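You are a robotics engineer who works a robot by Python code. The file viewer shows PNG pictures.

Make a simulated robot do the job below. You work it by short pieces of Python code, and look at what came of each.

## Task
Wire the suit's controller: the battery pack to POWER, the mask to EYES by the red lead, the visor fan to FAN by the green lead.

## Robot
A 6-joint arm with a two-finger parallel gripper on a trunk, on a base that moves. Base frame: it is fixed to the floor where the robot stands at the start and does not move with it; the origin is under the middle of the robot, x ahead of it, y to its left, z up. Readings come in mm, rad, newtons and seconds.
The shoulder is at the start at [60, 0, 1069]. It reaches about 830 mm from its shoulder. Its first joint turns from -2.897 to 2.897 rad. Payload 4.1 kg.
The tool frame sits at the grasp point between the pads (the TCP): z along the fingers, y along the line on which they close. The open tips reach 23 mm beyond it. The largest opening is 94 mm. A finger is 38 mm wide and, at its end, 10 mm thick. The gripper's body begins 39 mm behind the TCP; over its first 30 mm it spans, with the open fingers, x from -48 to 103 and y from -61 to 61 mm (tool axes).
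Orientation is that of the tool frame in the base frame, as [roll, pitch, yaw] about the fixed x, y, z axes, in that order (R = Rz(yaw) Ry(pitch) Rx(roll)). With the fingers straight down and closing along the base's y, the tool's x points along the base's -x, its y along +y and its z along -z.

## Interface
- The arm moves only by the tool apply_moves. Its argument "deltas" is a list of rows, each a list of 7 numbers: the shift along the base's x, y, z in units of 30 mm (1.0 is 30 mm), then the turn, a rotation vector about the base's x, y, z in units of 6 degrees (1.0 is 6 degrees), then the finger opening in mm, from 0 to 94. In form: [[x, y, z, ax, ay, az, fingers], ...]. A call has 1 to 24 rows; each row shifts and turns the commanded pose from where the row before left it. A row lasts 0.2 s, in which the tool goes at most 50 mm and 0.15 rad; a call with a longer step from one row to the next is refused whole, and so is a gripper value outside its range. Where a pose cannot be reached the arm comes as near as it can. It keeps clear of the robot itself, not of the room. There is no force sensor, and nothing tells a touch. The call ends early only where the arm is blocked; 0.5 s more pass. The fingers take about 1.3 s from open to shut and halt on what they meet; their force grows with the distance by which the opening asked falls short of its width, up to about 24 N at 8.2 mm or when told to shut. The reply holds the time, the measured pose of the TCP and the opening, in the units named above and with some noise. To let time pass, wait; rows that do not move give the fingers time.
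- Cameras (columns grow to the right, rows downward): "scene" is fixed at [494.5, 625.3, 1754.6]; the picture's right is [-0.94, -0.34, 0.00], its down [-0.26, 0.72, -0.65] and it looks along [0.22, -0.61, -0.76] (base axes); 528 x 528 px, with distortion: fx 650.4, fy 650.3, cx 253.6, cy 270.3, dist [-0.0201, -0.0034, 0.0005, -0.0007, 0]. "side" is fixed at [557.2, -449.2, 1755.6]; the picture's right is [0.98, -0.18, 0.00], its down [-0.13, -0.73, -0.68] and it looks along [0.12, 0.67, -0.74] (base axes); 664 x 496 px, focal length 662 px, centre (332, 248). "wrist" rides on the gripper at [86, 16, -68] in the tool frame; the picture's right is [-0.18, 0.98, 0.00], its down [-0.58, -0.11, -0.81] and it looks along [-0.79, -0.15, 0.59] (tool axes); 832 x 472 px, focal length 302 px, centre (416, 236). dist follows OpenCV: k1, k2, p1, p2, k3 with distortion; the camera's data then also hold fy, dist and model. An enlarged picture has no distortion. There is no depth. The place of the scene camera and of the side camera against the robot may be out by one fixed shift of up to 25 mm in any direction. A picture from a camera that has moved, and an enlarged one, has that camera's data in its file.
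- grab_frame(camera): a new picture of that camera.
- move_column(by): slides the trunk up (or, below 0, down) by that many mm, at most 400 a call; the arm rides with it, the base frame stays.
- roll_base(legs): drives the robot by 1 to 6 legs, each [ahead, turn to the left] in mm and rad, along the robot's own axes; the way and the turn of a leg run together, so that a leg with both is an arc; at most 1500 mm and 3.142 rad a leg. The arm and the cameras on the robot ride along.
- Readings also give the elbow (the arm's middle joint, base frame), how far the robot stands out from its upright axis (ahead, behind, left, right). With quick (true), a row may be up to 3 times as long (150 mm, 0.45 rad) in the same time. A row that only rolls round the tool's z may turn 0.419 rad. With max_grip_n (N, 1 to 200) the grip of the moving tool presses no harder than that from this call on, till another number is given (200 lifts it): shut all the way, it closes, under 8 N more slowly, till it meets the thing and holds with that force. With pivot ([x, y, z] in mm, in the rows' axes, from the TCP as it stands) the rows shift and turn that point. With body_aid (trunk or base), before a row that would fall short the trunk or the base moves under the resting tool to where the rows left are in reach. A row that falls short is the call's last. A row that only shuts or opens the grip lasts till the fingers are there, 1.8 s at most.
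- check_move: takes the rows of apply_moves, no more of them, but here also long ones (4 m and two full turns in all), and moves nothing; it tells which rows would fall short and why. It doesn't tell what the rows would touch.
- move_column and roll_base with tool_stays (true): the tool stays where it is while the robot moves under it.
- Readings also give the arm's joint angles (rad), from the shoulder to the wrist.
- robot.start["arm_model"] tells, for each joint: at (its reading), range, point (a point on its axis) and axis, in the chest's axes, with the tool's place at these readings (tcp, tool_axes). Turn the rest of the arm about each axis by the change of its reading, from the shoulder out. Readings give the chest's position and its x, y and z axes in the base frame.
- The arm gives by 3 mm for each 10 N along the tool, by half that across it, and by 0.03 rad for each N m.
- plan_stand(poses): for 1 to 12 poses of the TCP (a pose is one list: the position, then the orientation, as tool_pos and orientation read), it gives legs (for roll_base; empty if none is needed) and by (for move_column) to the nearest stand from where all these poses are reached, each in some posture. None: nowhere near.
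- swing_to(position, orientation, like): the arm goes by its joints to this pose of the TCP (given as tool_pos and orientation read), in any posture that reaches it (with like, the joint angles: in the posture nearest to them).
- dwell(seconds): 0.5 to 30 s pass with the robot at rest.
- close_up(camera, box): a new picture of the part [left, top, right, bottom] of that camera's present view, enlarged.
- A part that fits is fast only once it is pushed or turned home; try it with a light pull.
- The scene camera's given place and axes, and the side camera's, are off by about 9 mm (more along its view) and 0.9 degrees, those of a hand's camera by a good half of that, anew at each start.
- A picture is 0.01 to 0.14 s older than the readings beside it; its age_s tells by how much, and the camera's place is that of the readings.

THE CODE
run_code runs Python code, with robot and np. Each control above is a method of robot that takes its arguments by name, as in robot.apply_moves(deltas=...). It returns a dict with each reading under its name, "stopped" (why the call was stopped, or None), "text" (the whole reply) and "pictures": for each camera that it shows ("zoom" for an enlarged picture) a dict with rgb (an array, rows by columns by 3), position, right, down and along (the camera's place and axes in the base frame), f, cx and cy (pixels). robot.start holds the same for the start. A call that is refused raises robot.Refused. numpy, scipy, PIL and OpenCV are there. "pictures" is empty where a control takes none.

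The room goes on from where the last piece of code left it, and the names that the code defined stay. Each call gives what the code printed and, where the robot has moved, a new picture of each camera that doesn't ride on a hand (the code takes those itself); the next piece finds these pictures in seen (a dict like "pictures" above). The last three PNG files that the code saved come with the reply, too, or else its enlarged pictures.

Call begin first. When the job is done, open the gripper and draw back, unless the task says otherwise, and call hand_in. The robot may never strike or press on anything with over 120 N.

Request:
begin()

```text
The code runs in /workdir/runs/start0.
time: 0.0
tool_pos: [373.1, -202.7, 1231.4]
orientation: [-3.141, 0.001, -3.141]
width: 94.1
joint angles: [0.576, -0.007, 0.0, 1.604, 0.0, 1.545, -0.576]
elbow: [90.6, -20.3, 1382.0]
trunk travel left (down, up): [-499.0, 91.0]
robot x, y, heading: [-0.5, -0.3, 0.004]
stands out: [424.0, 255.0, 287.0, 268.0]
chest position: [-0.6, 0.1, 1069.3]
chest axes: [[1.0, 0.0, 0.0], [0.0, 1.0, 0.0], [0.0, 0.0, 1.0]]
at 0 s; pictures: scene, side
```

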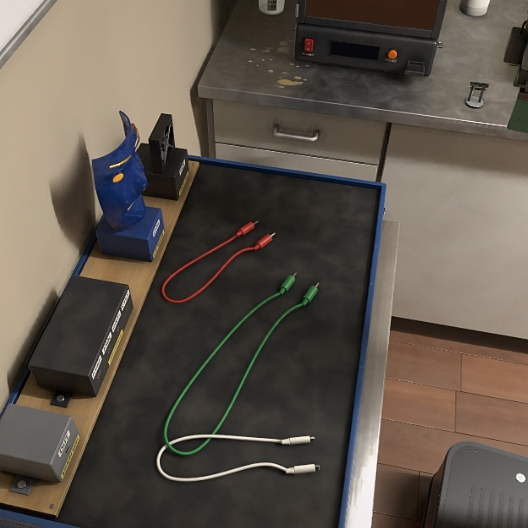

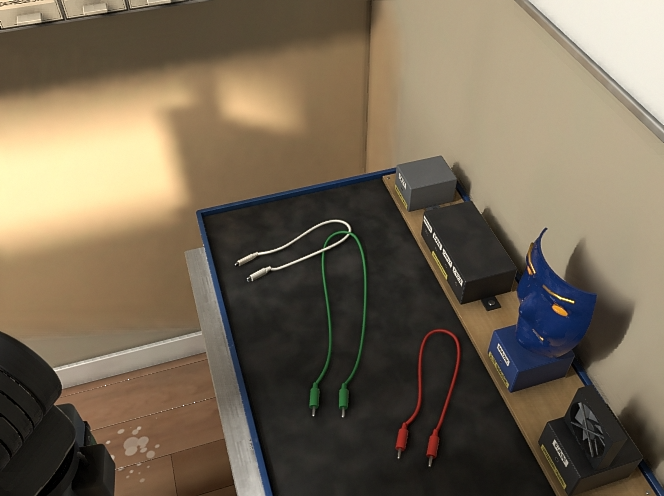

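```python
from PIL import Image
import json
print({k:v for k,v in robot.start.items() if k not in('pictures',)})
for c,p in robot.start['pictures'].items():
    print(c,{k:v for k,v in p.items() if k!='rgb'})
def save(p,name): Image.fromarray(np.asarray(p['rgb']).astype(np.uint8)).save(name)
r=robot.close_up(camera='scene',box=[0,250,200,500]); save(r['pictures']['zoom'],'a.png')
r=robot.close_up(camera='side',box=[380,140,540,320]); save(r['pictures']['zoom'],'b.png')
r=robot.grab_frame(camera='wrist'); save(r['pictures']['wrist'],'c.png'); print(r['text'])
print({k:v for k,v in r['pictures']['wrist'].items() if k!='rgb'})
```

```text
{'stopped': None, 'text': 'time: 0.0\ntool_pos: [373.1, -202.7, 1231.4]\norientation: [-3.141, 0.001, -3.141]\nwidth: 94.1\njoint angles: [0.576, -0.007, 0.0, 1.604, 0.0, 1.545, -0.576]\nelbow: [90.6, -20.3, 1382.0]\ntrunk travel left (down, up): [-499.0, 91.0]\nrobot x, y, heading: [-0.5, -0.3, 0.004]\nstands out: [424.0, 255.0, 287.0, 268.0]\nchest position: [-0.6, 0.1, 1069.3]\nchest axes: [[1.0, 0.0, 0.0], [0.0, 1.0, 0.0], [0.0, 0.0, 1.0]]', 'time': 0.0, 'tool_pos': [373.1, -202.7, 1231.4], 'orientation': [-3.141, 0.001, -3.141], 'width': 94.1, 'joint angles': [0.576, -0.007, 0.0, 1.604, 0.0, 1.545, -0.576], 'elbow': [90.6, -20.3, 1382.0], 'trunk travel left (down, up)': [-499.0, 91.0], 'robot x, y, heading': [-0.5, -0.3, 0.004], 'stands out': [424.0, 255.0, 287.0, 268.0], 'chest position': [-0.6, 0.1, 1069.3], 'chest axes': [[1.0, 0.0, 0.0], [0.0, 1.0, 0.0], [0.0, 0.0, 1.0]], 'arm_model': {'at': [0.57526, -0.00628, 0.0, 1.60413, -0.00017, 1.54374, -0.57509], 'range': [[-2.86234, 2.86234], [-1.46608, 2.05949], [0.0, 0.0], [0.03491, 2.56563], [-2.86234, 2.86234], [-2.00713, 2.00713], [-3.00197, 3.00197]], 'point': [[60.0, 0.0, -160.8],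 [60.0, 0.0, 0.1], [59.5, 0.3, 93.7], [88.8, -18.7, 312.5], [180.0, -77.8, 345.8], [372.1, -202.4, 339.6], [372.1, -202.4, 269.6]], 'axis': [[0.0, 0.0, -1.0], [0.5441, 0.839, 0.0], [0.0, 0.0, 0.0], [0.5441, 0.839, 0.0], [0.8387, -0.5439, -0.027], [0.5441, 0.839, -0.0001], [-0.0001, -0.0001, -1.0]], 'slides': [False, False, False, False, False, False, False], 'tcp': [372.1, -202.4, 162.6], 'tool_axes': [[-1.0, 0.0001, 0.0001], [0.0001, 1.0, -0.0001], [-0.0001, -0.0001, -1.0]]}}
scene {'position': array([ 494.5,  625.3, 1754.6]), 'right': array([-0.9419, -0.336 ,  0.    ]), 'down': array([-0.2565,  0.7189, -0.646 ]), 'along': array([ 0.2171, -0.6084, -0.7633]), 'f': 650.4, 'cx': 253.6, 'cy': 270.3, 'fy': 650.3, 'dist': array([-0.0201, -0.0034,  0.0005, -0.0007,  0.    ]), 'model': 'radial', 'age_s': 0.059}
wrist {'position': array([ 287.7, -186.5, 1300.1]), 'right': array([0.1855, 0.9827, 0.0012]), 'down': array([ 0.5812, -0.1107,  0.8062]), 'along': array([ 0.7924, -0.1488, -0.5916]), 'f': 301.8, 'cx': 416.0, 'cy': 236.0, 'age_s': 0.051}
side {'position': array([ 557.2, -449.2, 1755.6]), 'right': array([ 0.984 , -0.1783,  0.    ]), 'down': array([-0.1314, -0.7251, -0.676 ]), 'along': array([ 0.1205,  0.6652, -0.7369]), 'f': 661.6, 'cx': 332.0, 'cy': 248.0, 'age_s': 0.085}
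taken
{'position': array([ 287.7, -186.5, 1300.1]), 'right': array([0.1855, 0.9827, 0.0012]), 'down': array([ 0.5812, -0.1107,  0.8062]), 'along': array([ 0.7924, -0.1488, -0.5916]), 'f': 301.8, 'cx': 416.0, 'cy': 236.0, 'age_s': 0.051}
at 0 s; pictures: a.png, b.png, c.png
```

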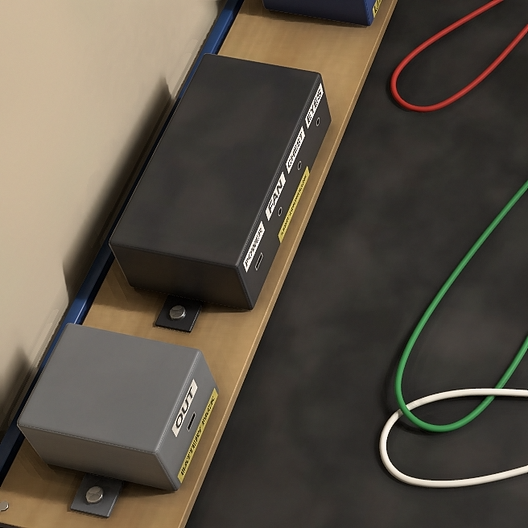

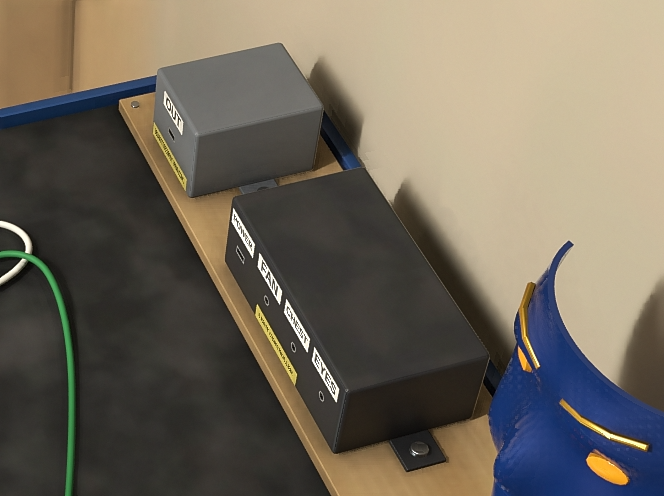

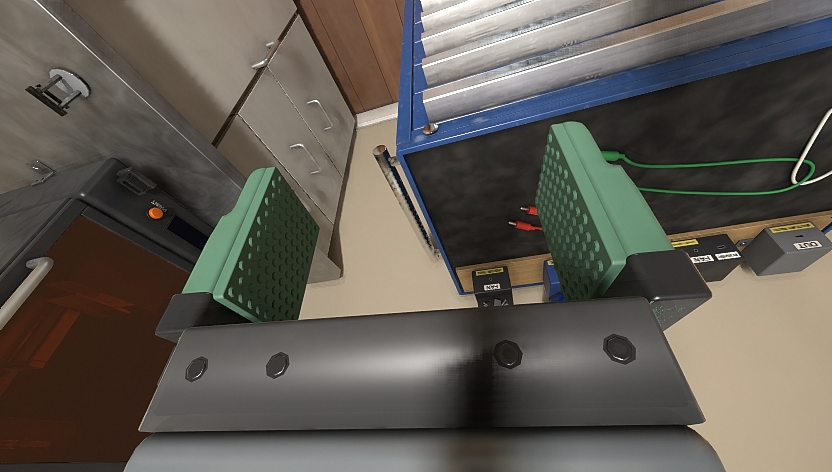

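```python
import cv2
from scipy.spatial.transform import Rotation as Rot
def ray(p,u,v):
    if 'dist' in p and p.get('dist') is not None and np.any(np.array(p['dist'])!=0):
        K=np.array([[p['f'],0,p['cx']],[0,p.get('fy',p['f']),p['cy']],[0,0,1]])
        x,y=cv2.undistortPoints(np.array([[[u,v]]],float),K,np.array(p['dist'],float))[0,0]
    else:
        x=(u-p['cx'])/p['f']; y=(v-p['cy'])/p.get('fy',p['f'])
    d=np.array(p['along'])+x*np.array(p['right'])+y*np.array(p['down'])
    return np.array(p['position'],float), d/np.linalg.norm(d)
def tri(obs):
    A=np.zeros((3,3));b=np.zeros(3);R=[]
    for p,u,v in obs:
        o,d=ray(p,u,v);M=np.eye(3)-np.outer(d,d);A+=M;b+=M@o;R.append((o,M))
    X=np.linalg.solve(A,b)
    return X,[round(float(np.linalg.norm(M@(X-o))),2) for o,M in R]
def onz(p,u,v,z):
    o,d=ray(p,u,v);return o+d*(z-o[2])/d[2]
def proj(p,X):
    d=np.array(X,float)-np.array(p['position']);z=d@p['along']
    return np.array([p['cx']+p['f']*(d@p['right'])/z,p['cy']+p.get('fy',p['f'])*(d@p['down'])/z])
np.set_printoptions(precision=2,suppress=True)
S0=robot.start['pictures']['scene'];D0=robot.start['pictures']['side']
for n,a,b in [('red1',(247,228),(402,440)),('red2',(265,241),(433,447)),('g1',(288,284),(344,398)),('g2',(311,293),(314,398)),('w1',(298,440),(259,274)),('w2',(303,469),(247,259)),('matcorner',(384,185),(0,0)),('OUT',(72,441),(421,173))]:
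    print(n,tri([(S0,*a),(D0,*b)]))
for n,a,b in [('red1',(247,228),(433,447)),('red2',(265,241),(402,440))]:
    print(n,tri([(S0,*a),(D0,*b)]))
r=robot.close_up(camera='scene',box=[80,100,240,280]); save(r['pictures']['zoom'],'a.png')
r=robot.close_up(camera='side',box=[470,300,664,496]); save(r['pictures']['zoom'],'b.png')
r=robot.close_up(camera='side',box=[220,200,400,300]); save(r['pictures']['zoom'],'c.png')
```

```text
red1 (array([735.68, -78.85, 972.51]), [21.67, 21.67])
red2 (array([742.3 , -89.58, 945.93]), [13.59, 13.59])
g1 (array([657.68,  -2.13, 956.6 ]), [3.03, 3.03])
g2 (array([617.81,   4.18, 958.2 ]), [3.33, 3.33])
w1 (array([566.33, 242.8 , 950.97]), [2.01, 2.01])
w2 (array([549.47, 278.74, 950.15]), [1.0, 1.0])
matcorner (array([ 438.22,  223.05, 1433.36]), [90.45, 90.45])
OUT (array([ 843.05,  363.  , 1007.47]), [16.27, 16.27])
red1 (array([757.9 , -92.66, 959.15]), [4.73, 4.73])
red2 (array([720.62, -75.89, 957.94]), [3.93, 3.93])
at 0 s; pictures: a.png, b.png, c.png
```

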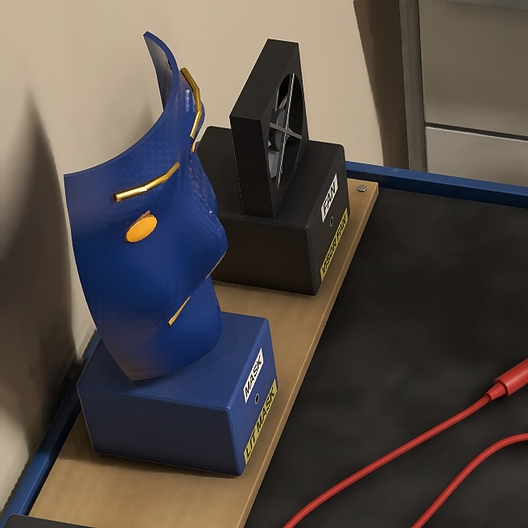

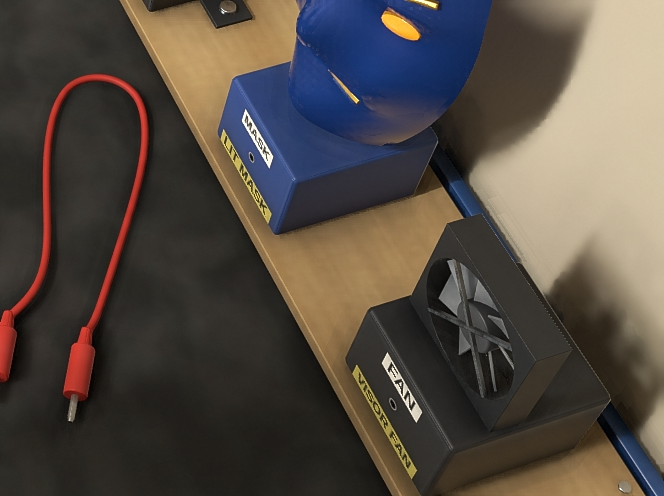

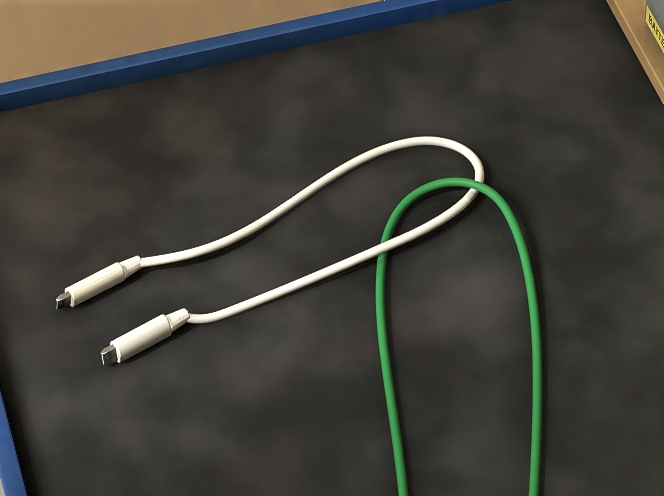

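```python
for n,a in [('board far',(198,163)),('board near',(58,515)),('rim corner R',(384,185)),('rim near',(344,527)),('rim back',(190,158))]:
    print(n,onz(S0,*a,958))
for n,a in [('rim corner L',(198,212)),('rim near',(268,495)),('board L',(383,176)),('board near',(562,495)),('drawer',(185,251)),('drawer',(238,495))]:
    print(n,onz(D0,*a,958), onz(D0,*a,900))
# sockets
def zs(box,W,u,v): 
    s=max((box[2]-box[0])/W[0],(box[3]-box[1])/W[1]); cx=(box[0]+box[2])/2; cy=(box[1]+box[3])/2
    return cx+(u-W[0]/2)*s, cy+(v-W[1]/2)*s
A=[0,250,200,500];B=[380,140,540,320]
for n,a,b in [('OUT',(191,422),(171,134)),('POWER',(259,262),(240,255)),('FAN',(280,212),(266,300)),('CHEST',(299,166),(293,347)),('EYES',(318,122),(321,396))]:
    ua,va=zs(A,(528,528),*a); 
    print(n,tri([(S0,ua+25,va),(D0,*zs(B,(664,496),*b))]))
A=[80,100,240,280];B=[470,300,664,496]
for n,a,b in [('MASK',(257,398),(251,157)),('VFAN',(332,221),(393,405))]:
    ua,va=zs(A,(528,528),*a); ub,vb=zs(B,(664,496),*b)
    print(n,tri([(S0,ua,va),(D0,ub-34,vb)]))
r=robot.close_up(camera='side',box=[470,300,664,496]);print({k:v for k,v in r['pictures']['zoom'].items() if k!='rgb'}, r['text'])
r=robot.close_up(camera='side',box=[300,205,380,265]); save(r['pictures']['zoom'],'a.png')
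r=robot.close_up(camera='scene',box=[145,410,233,498]); save(r['pictures']['zoom'],'b.png')
r=robot.close_up(camera='scene',box=[260,410,348,498]); save(r['pictures']['zoom'],'c.png')
```

```text
board far [ 907.   -221.97  958.  ]
board near [814.38 439.1  958.  ]
rim corner R [ 566.86 -279.26  958.  ]
rim near [482.02 335.62 958.  ]
rim back [ 926.75 -230.17  958.  ]
rim corner L [475.57 394.71 958.  ] [469.64 456.08 900.  ]
rim near [ 538.06 -117.24  958.  ] [536.66 -93.1  900.  ]
board L [810.49 429.   958.  ] [828.91 492.86 900.  ]
board near [ 890.6  -181.12  958.  ] [ 914.85 -161.62  900.  ]
drawer [450.78 306.97 958.  ] [443.04 361.96 900.  ]
drawer [ 502.08 -110.72  958.  ] [498.07 -86.1  900.  ]
OUT (array([816.95, 358.69, 984.3 ]), [8.66, 8.66])
POWER (array([828.74, 246.78, 987.4 ]), [9.41, 9.41])
FAN (array([832.73, 208.34, 989.03]), [9.64, 9.64])
CHEST (array([837.01, 170.85, 989.88]), [9.77, 9.77])
EYES (array([840.78, 133.25, 991.19]), [10.1, 10.1])
MASK (array([877.71,  -2.  , 986.98]), [5.58, 5.58])
VFAN (array([ 896.29, -148.32,  988.17]), [6.03, 6.03])
{'position': array([ 557.2, -449.2, 1755.6]), 'right': array([ 0.98, -0.18,  0.  ]), 'down': array([-0.13, -0.73, -0.68]), 'along': array([ 0.12,  0.67, -0.74]), 'f': 1674.3, 'cx': -176.2, 'cy': -131.6, 'age_s': 0.085} 2.53 times; it has an f, cx and cy of its own
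at 0 s; pictures: a.png, b.png, c.png
```

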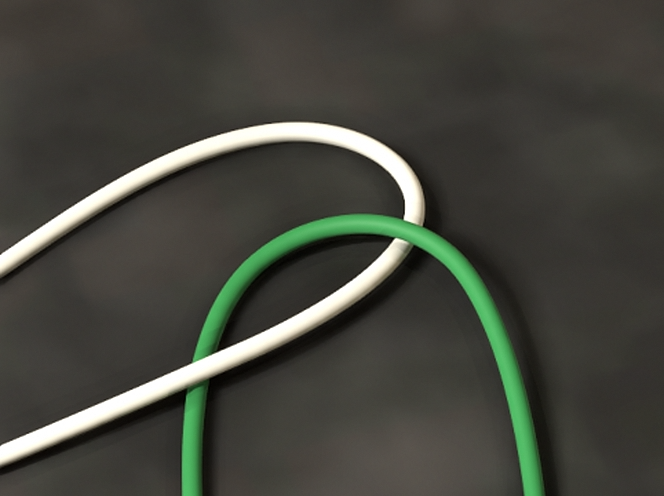

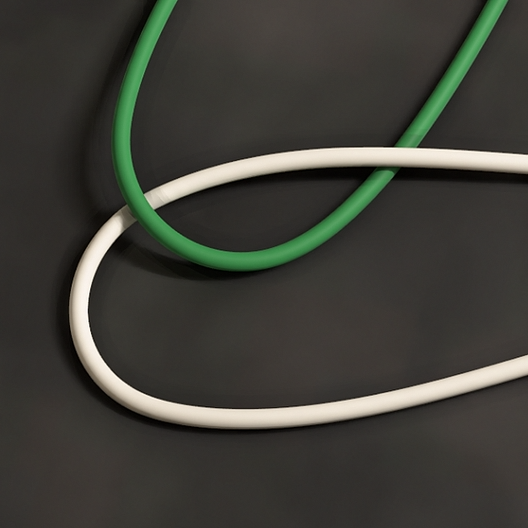

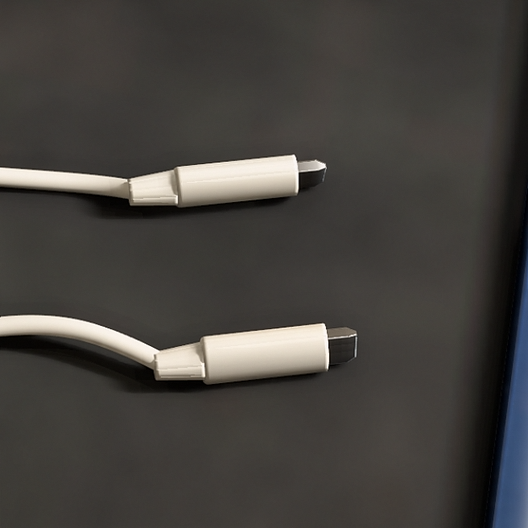

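```python
ST={}
def upd(r):
    if 'tool_pos' in r:
        ST['p']=np.array(r['tool_pos'],float);ST['R']=Rot.from_euler('xyz',r['orientation']).as_matrix();ST['w']=r['width'];ST['r']=r
    return r
upd(robot.start); ST['cw']=94
def show(r=None):
    r=r or ST['r']
    print('t',r['time'],'pos',r['tool_pos'],'ori',r['orientation'],'w',r['width'],'q',r['joint angles'],'stopped',r['stopped'])
def Rtool(yaw,tilt=0,roll=0):
    # yaw: heading of -x_tool; tilt: fingers lean forward; roll: about heading
    R0=np.diag([-1.,1,-1])
    return Rot.from_euler('z',yaw,degrees=True).as_matrix()@Rot.from_euler('x',roll,degrees=True).as_matrix()@Rot.from_euler('y',-tilt,degrees=True).as_matrix()@R0
def rows_for(dp,rv,w,step=30,astep=0.12):
    n=int(max(1,np.ceil(np.linalg.norm(dp)/step),np.ceil(np.linalg.norm(rv)/astep)))
    return [list(np.array(dp)/n/30)+list(np.degrees(rv)/n/6)+[w] for _ in range(n)]
def run(rows,**k):
    for i in range(0,len(rows),24):
        r=upd(robot.apply_moves(deltas=[[float(x) for x in q] for q in rows[i:i+24]],**k))
        if r['stopped']: print('STOP',r['text']);break
    return r
def rel(dp,rv=(0,0,0),w=None,step=30,astep=0.12,**k):
    if w is not None: ST['cw']=w
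    return run(rows_for(np.array(dp,float),np.array(rv,float),ST['cw'],step,astep),**k)
def goto(p,R=None,w=None,step=30,astep=0.12,**k):
    rv=np.zeros(3) if R is None else Rot.from_matrix(R@ST['R'].T).as_rotvec()
    return rel(np.array(p,float)-ST['p'],rv,w,step,astep,**k)
def chk(p,R):
    rv=Rot.from_matrix(R@ST['R'].T).as_rotvec()
    rows=rows_for(np.array(p,float)-ST['p'],rv,ST['cw'],60,0.3)
    return robot.check_move(deltas=[[float(x) for x in q] for q in rows])['text']
def grab(c='wrist'): return robot.grab_frame(camera=c)['pictures'][c]
def zoom(c,box): return robot.close_up(camera=c,box=[float(b) for b in box])['pictures']['zoom']
print(Rtool(0,20))
print(chk([560,150,1150],Rtool(8)))
r=goto([560,150,1150],Rtool(8));print(r['text']);print(r['pictures'].keys())
W1=grab();save(W1,'a.png')
```

```text
[[-0.94  0.    0.34]
 [ 0.    1.    0.  ]
 [-0.34  0.   -0.94]]
every row is in reach
time: 3.3
tool_pos: [557.7, 150.9, 1150.0]
orientation: [-3.14, 0.001, -3.006]
width: 94.1
joint angles: [-0.295, 0.501, 0.0, 1.173, -0.002, 1.466, 0.161]
elbow: [234.8, 53.0, 1326.5]
joints allow a turn about the tool's z of: [2.793, -3.142]
trunk travel left (down, up): [-499.0, 91.0]
robot x, y, heading: [-0.5, -0.3, 0.004]
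stands out: [608.0, 255.0, 287.0, 268.0]
chest position: [-0.9, -0.0, 1069.3]
chest axes: [[1.0, 0.0, 0.0003], [0.0, 1.0, 0.0001], [-0.0003, -0.0001, 1.0]]
dict_keys([])
at 3 s; pictures: scene, side, a.png
```

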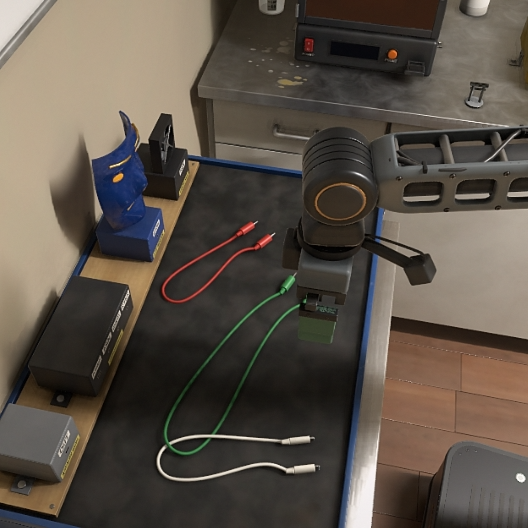

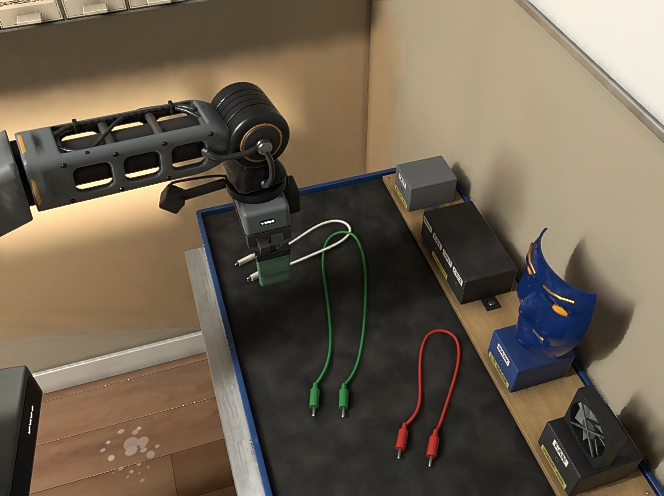

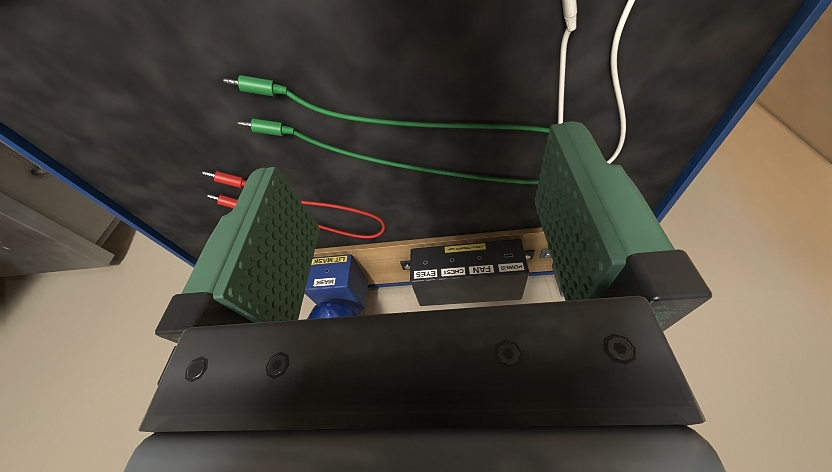

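```python
for i in range(6):
    r=robot.dwell(seconds=0.5);show(r); print(grab()['position'])
print(tri([(S0,458,443),(D0,25,367)]))
R20=Rtool(8,20); e=list(Rot.from_matrix(R20).as_euler('xyz'))
print(robot.plan_stand(poses=[[780,355,1005]+e,[865,-150,1005]+e]))
r=goto([400,100,1150],Rtool(8,-35));show()
W=grab();save(W,'a.png')
```

```text
t 3.8 pos [557.9, 150.6, 1149.9] ori [-3.141, 0.001, -3.006] w 94.1 q [-0.295, 0.499, 0.0, 1.176, 0.0, 1.464, 0.159] stopped None
[ 471.8  155.  1217.5]
t 4.3 pos [557.8, 150.5, 1150.0] ori [-3.141, 0.001, -3.006] w 94.1 q [-0.295, 0.499, 0.0, 1.176, 0.0, 1.464, 0.159] stopped None
[ 471.6  154.4 1217.5]
t 4.8 pos [557.8, 150.5, 1150.0] ori [-3.141, 0.001, -3.006] w 94.1 q [-0.295, 0.499, 0.0, 1.176, 0.0, 1.464, 0.159] stopped None
[ 471.6  154.4 1217.5]
t 5.3 pos [557.8, 150.5, 1149.9] ori [-3.141, 0.001, -3.006] w 94.1 q [-0.295, 0.499, 0.0, 1.176, 0.0, 1.464, 0.159] stopped None
[ 471.6  154.4 1217.5]
t 5.8 pos [557.8, 150.5, 1149.9] ori [-3.141, 0.001, -3.006] w 94.1 q [-0.295, 0.499, 0.0, 1.176, 0.0, 1.464, 0.159] stopped None
[ 471.6  154.4 1217.5]
t 6.4 pos [557.8, 150.5, 1149.9] ori [-3.141, 0.001, -3.006] w 94.1 q [-0.295, 0.499, 0.0, 1.176, 0.0, 1.464, 0.159] stopped None
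[ 471.6  154.4 1217.5]
(array([291.22, 141.96, 934.49]), [74.03, 74.03])
{'stopped': None, 'text': 'legs: None\nby: None', 'legs': None, 'by': None, 'pictures': {}}
t 8.0 pos [400.6, 99.2, 1150.3] ori [3.14, -0.607, -2.999] w 94.1 q [-0.251, 0.283, 0.0, 1.581, 0.066, 1.881, 0.11] stopped None
at 8 s; pictures: scene, side, a.png
```

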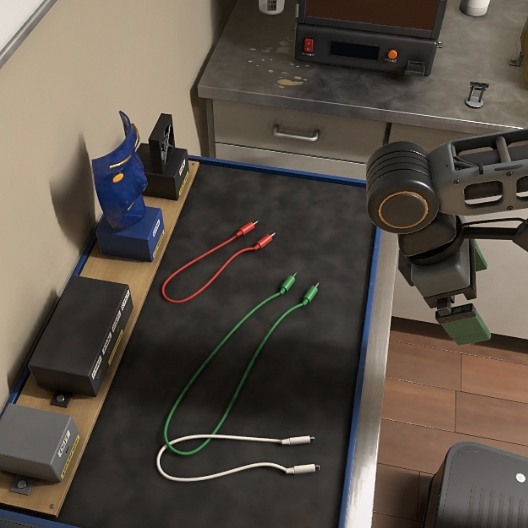

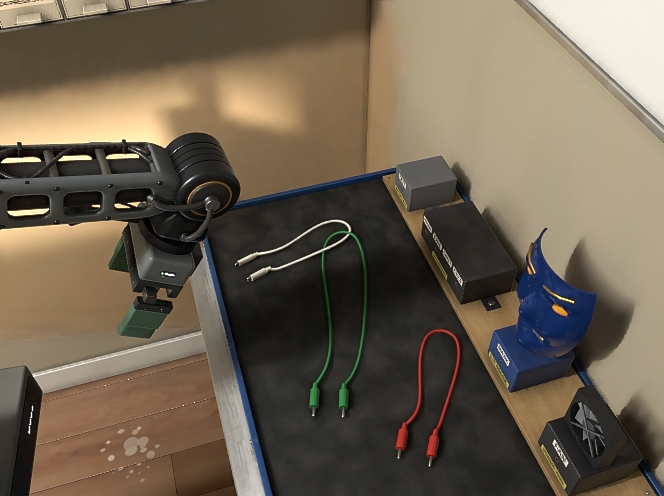

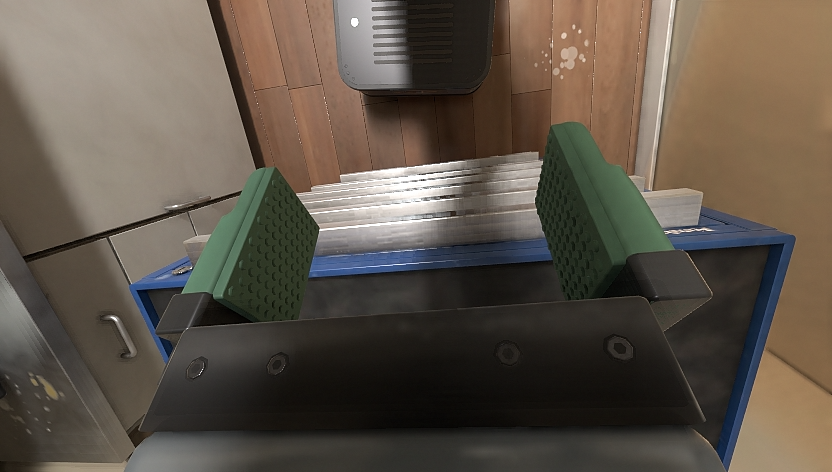

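```python
print(W['position'])
for z in (200,300,400):
    print(z,onz(W,420,92,z),onz(W,345,80,z),onz(W,490,75,z))
print('base',tri([(W,345,84),(S0,445,447)]),tri([(W,355,22),(S0,521,478)]))
for z in (100,300,500,700,850,900): print(z,onz(W,440,163,z),onz(W,440,217,z))
print('handle end',tri([(W,702,195),(D0,185,251)]),tri([(W,184,242),(S0,399,222)]))
for P in ([780,355,1005],[865,-150,1005],[800,130,1005],[845,0,1005]):
  for t in (0,15,25):
    e=list(Rot.from_matrix(Rtool(8,t)).as_euler('xyz'))
    r=robot.plan_stand(poses=[P+e]);print(P,t,r['legs'],r['by'])
```

```text
[ 368.4  109.2 1256.8]
200 [254.24  11.65 200.  ] [ 214.14 -231.4   200.  ] [211.22 227.75 200.  ]
300 [265.05  20.88 300.  ] [ 228.74 -199.17  300.  ] [226.1  216.53 300.  ]
400 [275.85  30.11 400.  ] [ 243.33 -166.94  400.  ] [240.97 205.31 400.  ]
base (array([ 245.99, -245.26,  158.69]), [25.59, 25.59]) (array([  96.02, -158.83,  287.72]), [12.77, 12.77])
100 [485.65  76.31 100.  ] [694.72  79.92 100.  ]
300 [465.38  81.99 300.  ] [638.3   84.98 300.  ]
500 [445.11  87.68 500.  ] [581.88  90.05 500.  ]
700 [424.84  93.37 700.  ] [525.47  95.11 700.  ]
850 [409.63  97.63 850.  ] [483.15  98.9  850.  ]
900 [404.56  99.05 900.  ] [469.05 100.17 900.  ]
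handle end (array([440.9 , 401.09, 868.41]), [7.18, 7.18]) (array([ 525.81, -288.18,  867.29]), [0.7, 0.7])
[780, 355, 1005] 0 [[0.0, 1.107], [335.4, 0.0], [0.0, -1.107]] 0.0
[780, 355, 1005] 15 [[0.0, 1.107], [335.4, 0.0], [0.0, -1.107]] 0.0
[780, 355, 1005] 25 [[0.0, 0.983], [270.4, 0.0], [0.0, -0.983]] 0.0
[865, -150, 1005] 0 [[0.0, -0.785], [318.2, 0.0], [0.0, 0.785]] 0.0
[865, -150, 1005] 15 [[0.0, -0.785], [318.2, 0.0], [0.0, 0.785]] 0.0
[865, -150, 1005] 25 [[0.0, -0.785], [318.2, 0.0], [0.0, 0.785]] 0.0
[800, 130, 1005] 0 [[0.0, 0.464], [167.7, 0.0], [0.0, -0.464]] 0.0
[800, 130, 1005] 15 [[0.0, 0.464], [167.7, 0.0], [0.0, -0.464]] 0.0
[800, 130, 1005] 25 [[0.0, 0.464], [167.7, 0.0], [0.0, -0.464]] 0.0
[845, 0, 1005] 0 [[0.0, -0.785], [318.2, 0.0], [0.0, 0.785]] 0.0
[845, 0, 1005] 15 [[0.0, -0.785], [318.2, 0.0], [0.0, 0.785]] 0.0
[845, 0, 1005] 25 [[0.0, -0.785], [318.2, 0.0], [0.0, 0.785]] 0.0
at 8 s; pictures: scene, side
```

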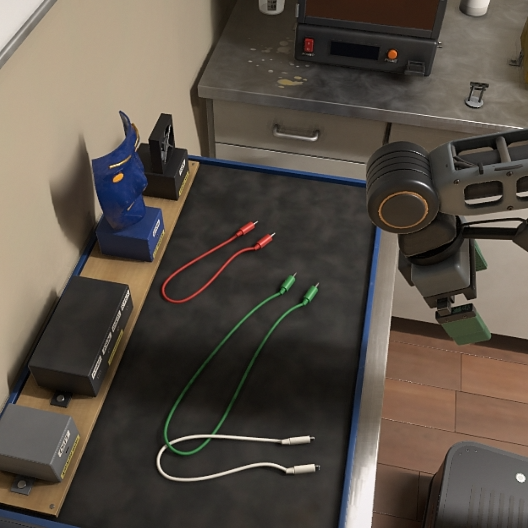

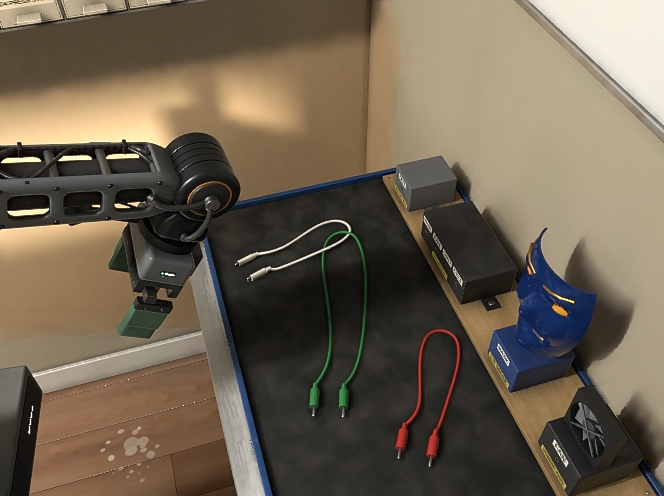

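```python
r=upd(robot.roll_base(legs=[[0,0.345],[70,0],[0,-0.227],[80,0]]));print(r['text'])
W=grab();save(W,'a.png')
```

```text
time: 11.6
tool_pos: [528.8, 180.0, 1151.3]
orientation: [3.141, -0.607, -2.874]
width: 94.1
joint angles: [-0.253, 0.283, 0.0, 1.583, 0.066, 1.881, 0.11]
elbow: [319.8, 82.2, 1358.4]
trunk travel left (down, up): [-499.0, 91.0]
robot x, y, heading: [143.7, 33.0, 0.121]
stands out: [558.0, 262.0, 287.0, 268.0]
chest position: [144.5, 32.8, 1068.2]
chest axes: [[0.9927, 0.1207, 0.0009], [-0.1207, 0.9927, -0.0001], [-0.0009, 0.0, 1.0]]
at 12 s; pictures: scene, side, a.png
```

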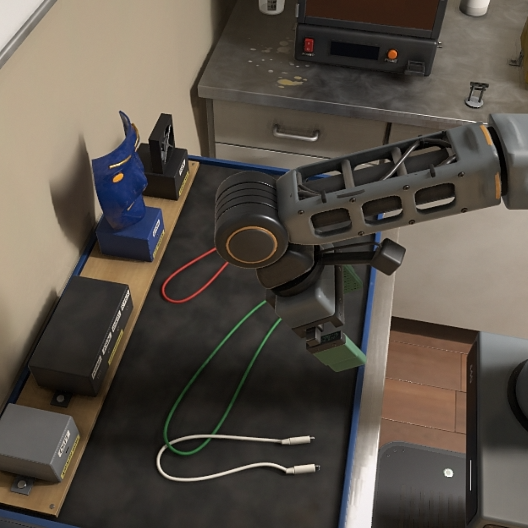

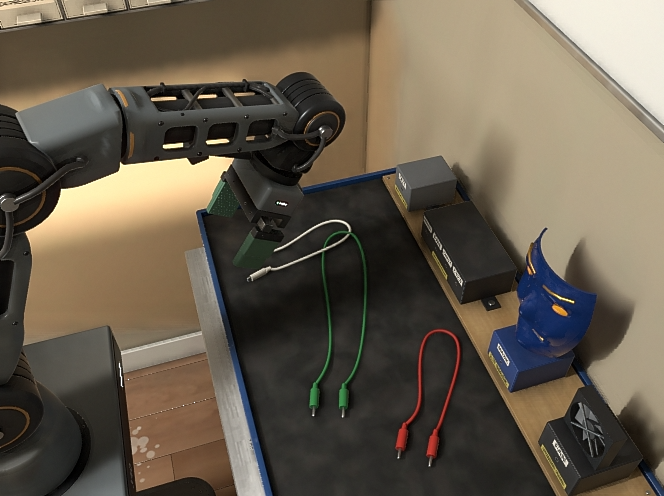

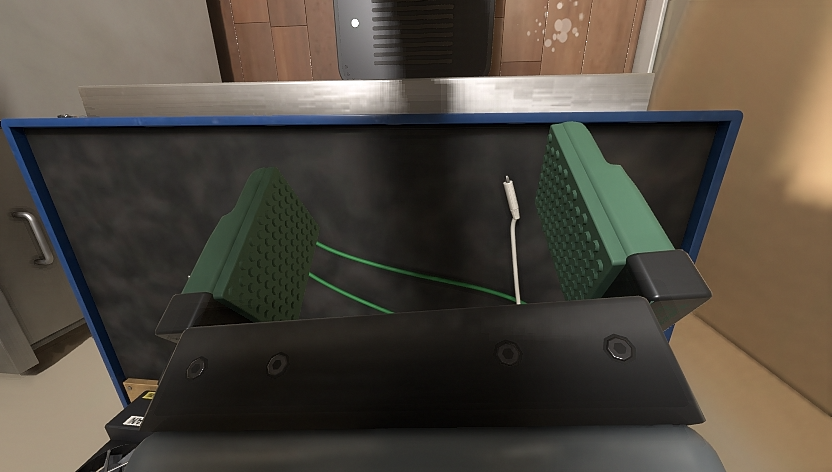

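```python
r=goto([470,130,1150],Rtool(7,-35));show()
W=grab();save(W,'a.png');print(W['position'])
```

```text
t 12.6 pos [471.7, 130.4, 1148.2] ori [3.14, -0.611, -3.025] w 94.1 q [-0.147, 0.054, 0.0, 1.878, 0.091, 1.815, 0.145] stopped None
[ 441.2  140.8 1253.9]
at 13 s; pictures: scene, side, a.png
```

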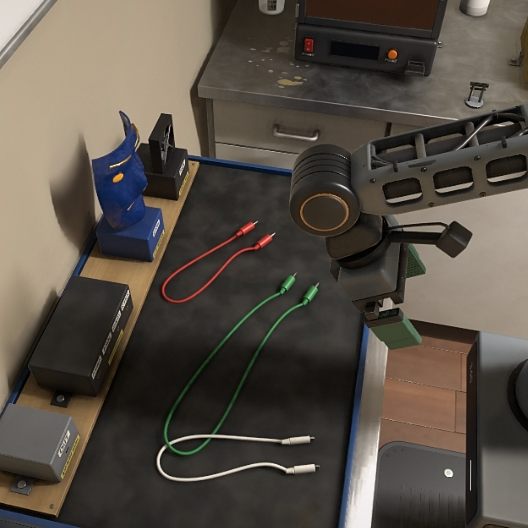

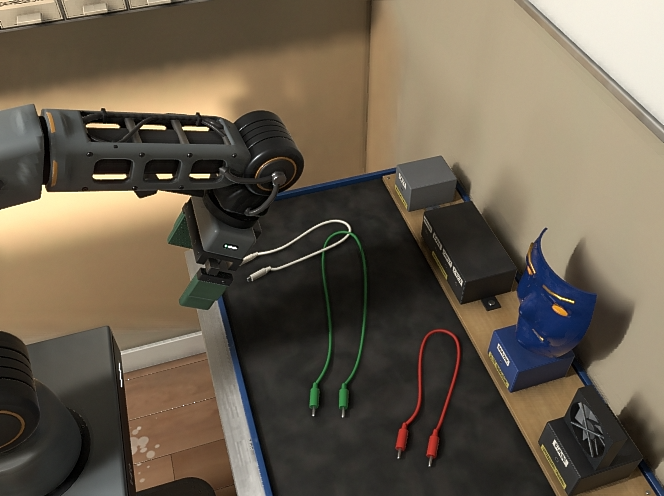

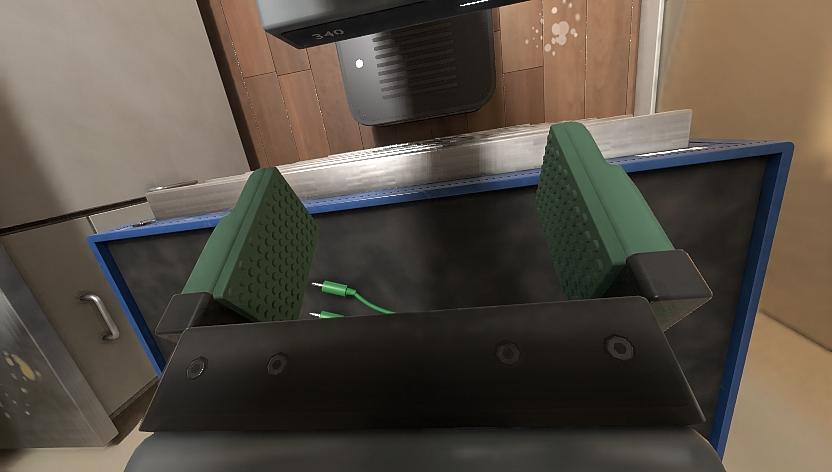

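```python
r=upd(robot.roll_base(legs=[[45,0]]));print(r['text'])
r=upd(robot.move_column(by=60));print(r['text'])
r=goto([560,150,1150],Rtool(7,0));show()
for P in ([785,355,1005],[872,-150,1005],[800,130,1005],[850,0,1005]):
  for t in (0,15,25): print(P,t,chk(P,Rtool(7,t)))
```

```text
time: 13.5
tool_pos: [516.2, 135.6, 1149.5]
orientation: [3.139, -0.613, -3.024]
width: 94.1
joint angles: [-0.147, 0.058, 0.0, 1.874, 0.091, 1.819, 0.145]
elbow: [303.5, 60.4, 1378.0]
trunk travel left (down, up): [-499.0, 91.0]
robot x, y, heading: [193.8, 38.8, 0.123]
stands out: [493.0, 259.0, 287.0, 268.0]
chest position: [189.9, 38.6, 1069.0]
chest axes: [[0.9927, 0.1207, 0.0005], [-0.1207, 0.9927, -0.0001], [-0.0005, 0.0, 1.0]]
time: 14.8
tool_pos: [516.6, 135.5, 1209.8]
orientation: [3.139, -0.613, -3.024]
width: 94.1
joint angles: [-0.148, 0.058, 0.0, 1.876, 0.091, 1.817, 0.145]
elbow: [304.6, 60.8, 1440.5]
trunk travel left (down, up): [-559.0, 31.0]
robot x, y, heading: [193.7, 38.8, 0.123]
stands out: [494.0, 259.0, 287.0, 268.0]
chest position: [190.6, 39.5, 1129.4]
chest axes: [[0.9927, 0.1207, 0.0], [-0.1207, 0.9927, -0.0001], [0.0, 0.0001, 1.0]]
t 16.5 pos [559.3, 151.2, 1148.9] ori [-3.14, -0.003, -3.018] w 94.1 q [-0.208, -0.084, 0.0, 2.115, -0.002, 1.112, 0.204] stopped None
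[785, 355, 1005] 0 every row is in reach
[785, 355, 1005] 15 every row is in reach
[785, 355, 1005] 25 every row is in reach
[872, -150, 1005] 0 every row is in reach
[872, -150, 1005] 15 every row is in reach
[872, -150, 1005] 25 every row is in reach
[800, 130, 1005] 0 every row is in reach
[800, 130, 1005] 15 every row is in reach
[800, 130, 1005] 25 every row is in reach
[850, 0, 1005] 0 every row is in reach
[850, 0, 1005] 15 every row is in reach
[850, 0, 1005] 25 every row is in reach
at 16 s; pictures: scene, side
```

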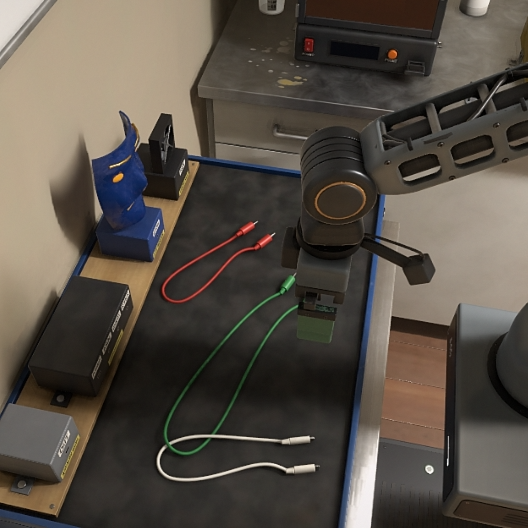

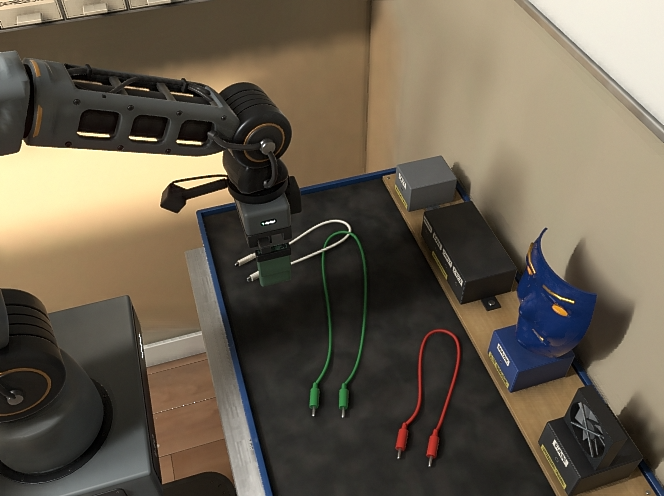

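```python
r=goto([740,195,1040],Rtool(7,0));show()
robot.dwell(seconds=0.5)
W=grab();save(W,'a.png');print(W['position'])
def zoomat(c,X,k=6,p=None):
    p=p or grab(c)
    H,Wd=p['rgb'].shape[:2]
    u,v=proj(p,X); w=Wd/k/2;h=H/k/2
    u=min(max(u,w),Wd-w);v=min(max(v,h),H-h)
    return zoom(c,[round(u-w),round(v-h),round(u+w),round(v+h)])
Z=zoomat('wrist',[829,240,988],6);save(Z,'b.png')
Z=zoomat('wrist',[835,190,988],3);save(Z,'c.png');print({k:v for k,v in Z.items() if k!='rgb'})
```

```text
t 18.5 pos [741.4, 193.9, 1041.0] ori [-3.138, -0.004, -3.017] w 94.1 q [-0.173, 0.609, 0.0, 1.518, 0.0, 1.019, 0.169] stopped None
[ 653.9  200.1 1107.7]
{'position': array([ 653.9,  200.1, 1107.7]), 'right': array([ 0.06,  1.  , -0.  ]), 'down': array([ 0.59, -0.04,  0.81]), 'along': array([ 0.8 , -0.05, -0.59]), 'f': 906.4, 'cx': 411.5, 'cy': 189.4, 'age_s': 0.036}
at 19 s; pictures: scene, side, a.png, b.png, c.png
```

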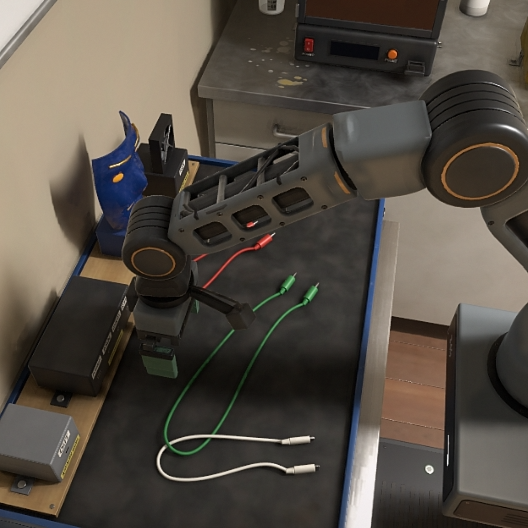

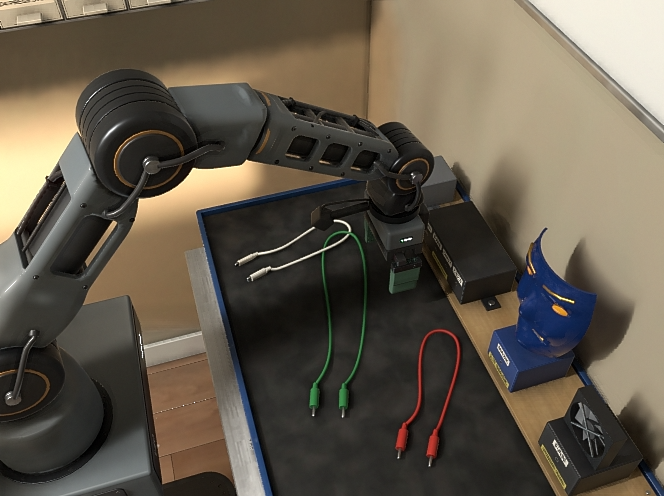

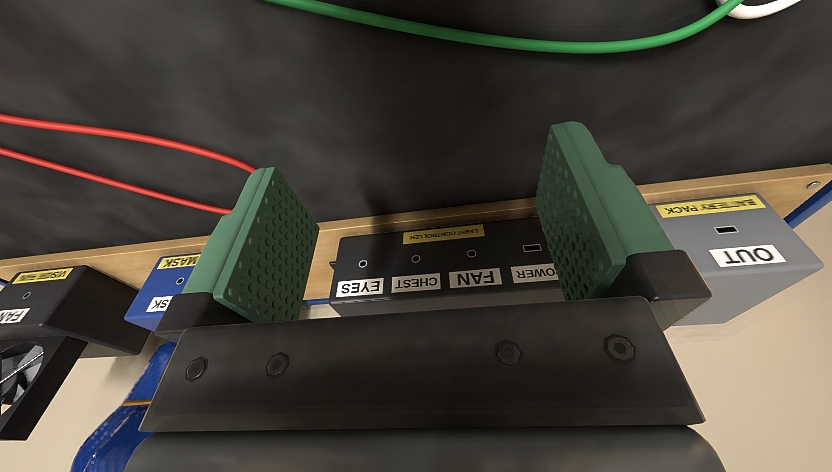

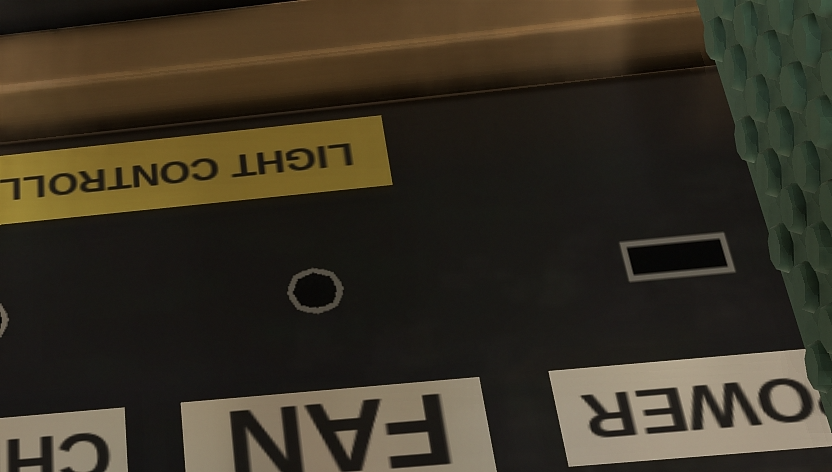

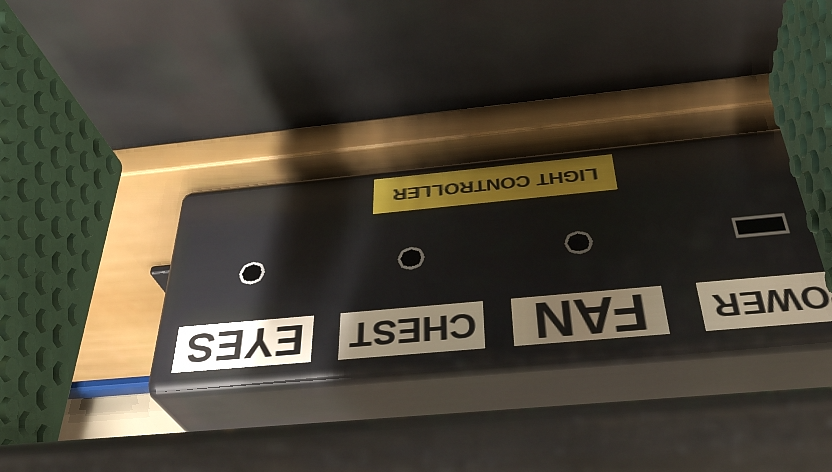

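```python
SK={'OUT':[817,359,985],'POWER':[829,247,987],'FAN':[833,208,988],'CHEST':[837,171,989],'EYES':[841,133,990],'MASK':[872,-2,987],'VFAN':[890,-148,988]}
VIEWS=[]
def view():
    upd(robot.dwell(seconds=0.6))
    W=grab();v={'W':W,'p':ST['p'].copy(),'R':ST['R'].copy(),'Z':{}}
    for n,X in SK.items():
        d=np.array(X)-W['position']
        if d@W['along']<40: continue
        u,vv=proj(W,X)
        if 10<u<822 and 10<vv<462: v['Z'][n]=zoomat('wrist',X,6,W)
    VIEWS.append(v);return v
view()
poses=[([750,260,1020],7,10,0),([740,300,1040],35,5,0),([745,150,1040],-25,5,0),([760,130,1025],7,20,0),([770,170,1070],7,-12,0),([750,100,1050],10,5,22),([740,250,1050],5,5,-22),([760,60,1040],40,10,0)]
for P,y,t,ro in poses:
    goto(P,Rtool(y,t,ro));view();show()
def sheet(ims,cols,name,size=None):
    ims=[np.asarray(i).astype(np.uint8) for i in ims]
    if size: ims=[cv2.resize(i,size,interpolation=cv2.INTER_AREA) for i in ims]
    while len(ims)%cols: ims.append(np.zeros_like(ims[0]))
    Image.fromarray(np.vstack([np.hstack(ims[i:i+cols]) for i in range(0,len(ims),cols)])).save(name)
sheet([v['W']['rgb'] for v in VIEWS],3,'a.png',(520,295))
```

```text
t 21.2 pos [749.5, 261.2, 1020.2] ori [3.137, 0.177, -3.022] w 94.1 q [-0.3, 0.642, 0.0, 1.541, -0.068, 0.789, 0.346] stopped None
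t 23.2 pos [738.7, 299.8, 1039.9] ori [-3.14, 0.087, -2.529] w 94.1 q [-0.353, 0.681, 0.0, 1.4, 0.014, 0.974, -0.147] stopped None
t 26.0 pos [744.6, 151.3, 1039.7] ori [-3.14, 0.091, 2.701] w 94.1 q [-0.106, 0.555, 0.0, 1.614, -0.073, 0.902, 0.71] stopped None
t 28.2 pos [762.0, 128.5, 1024.7] ori [-3.141, 0.348, -3.014] w 94.1 q [-0.042, 0.501, 0.0, 1.792, -0.026, 0.501, 0.058] stopped None
t 30.2 pos [769.1, 170.1, 1069.8] ori [3.138, -0.213, -3.023] w 94.1 q [-0.103, 0.768, 0.0, 1.166, 0.026, 1.421, 0.099] stopped None
t 32.0 pos [749.2, 100.2, 1050.7] ori [2.76, 0.085, -2.998] w 94.1 q [0.15, 0.565, 0.0, 1.606, 0.468, 1.009, -0.45] stopped None
t 34.4 pos [743.1, 250.9, 1049.2] ori [-2.754, 0.081, -3.028] w 94.1 q [-0.398, 0.705, 0.0, 1.367, -0.417, 1.189, 0.602] stopped None
t 36.8 pos [757.7, 58.2, 1039.7] ori [3.14, 0.179, -2.44] w 94.1 q [0.138, 0.529, 0.0, 1.662, 0.161, 0.822, -0.819] stopped None
at 37 s; pictures: scene, side, a.png
```

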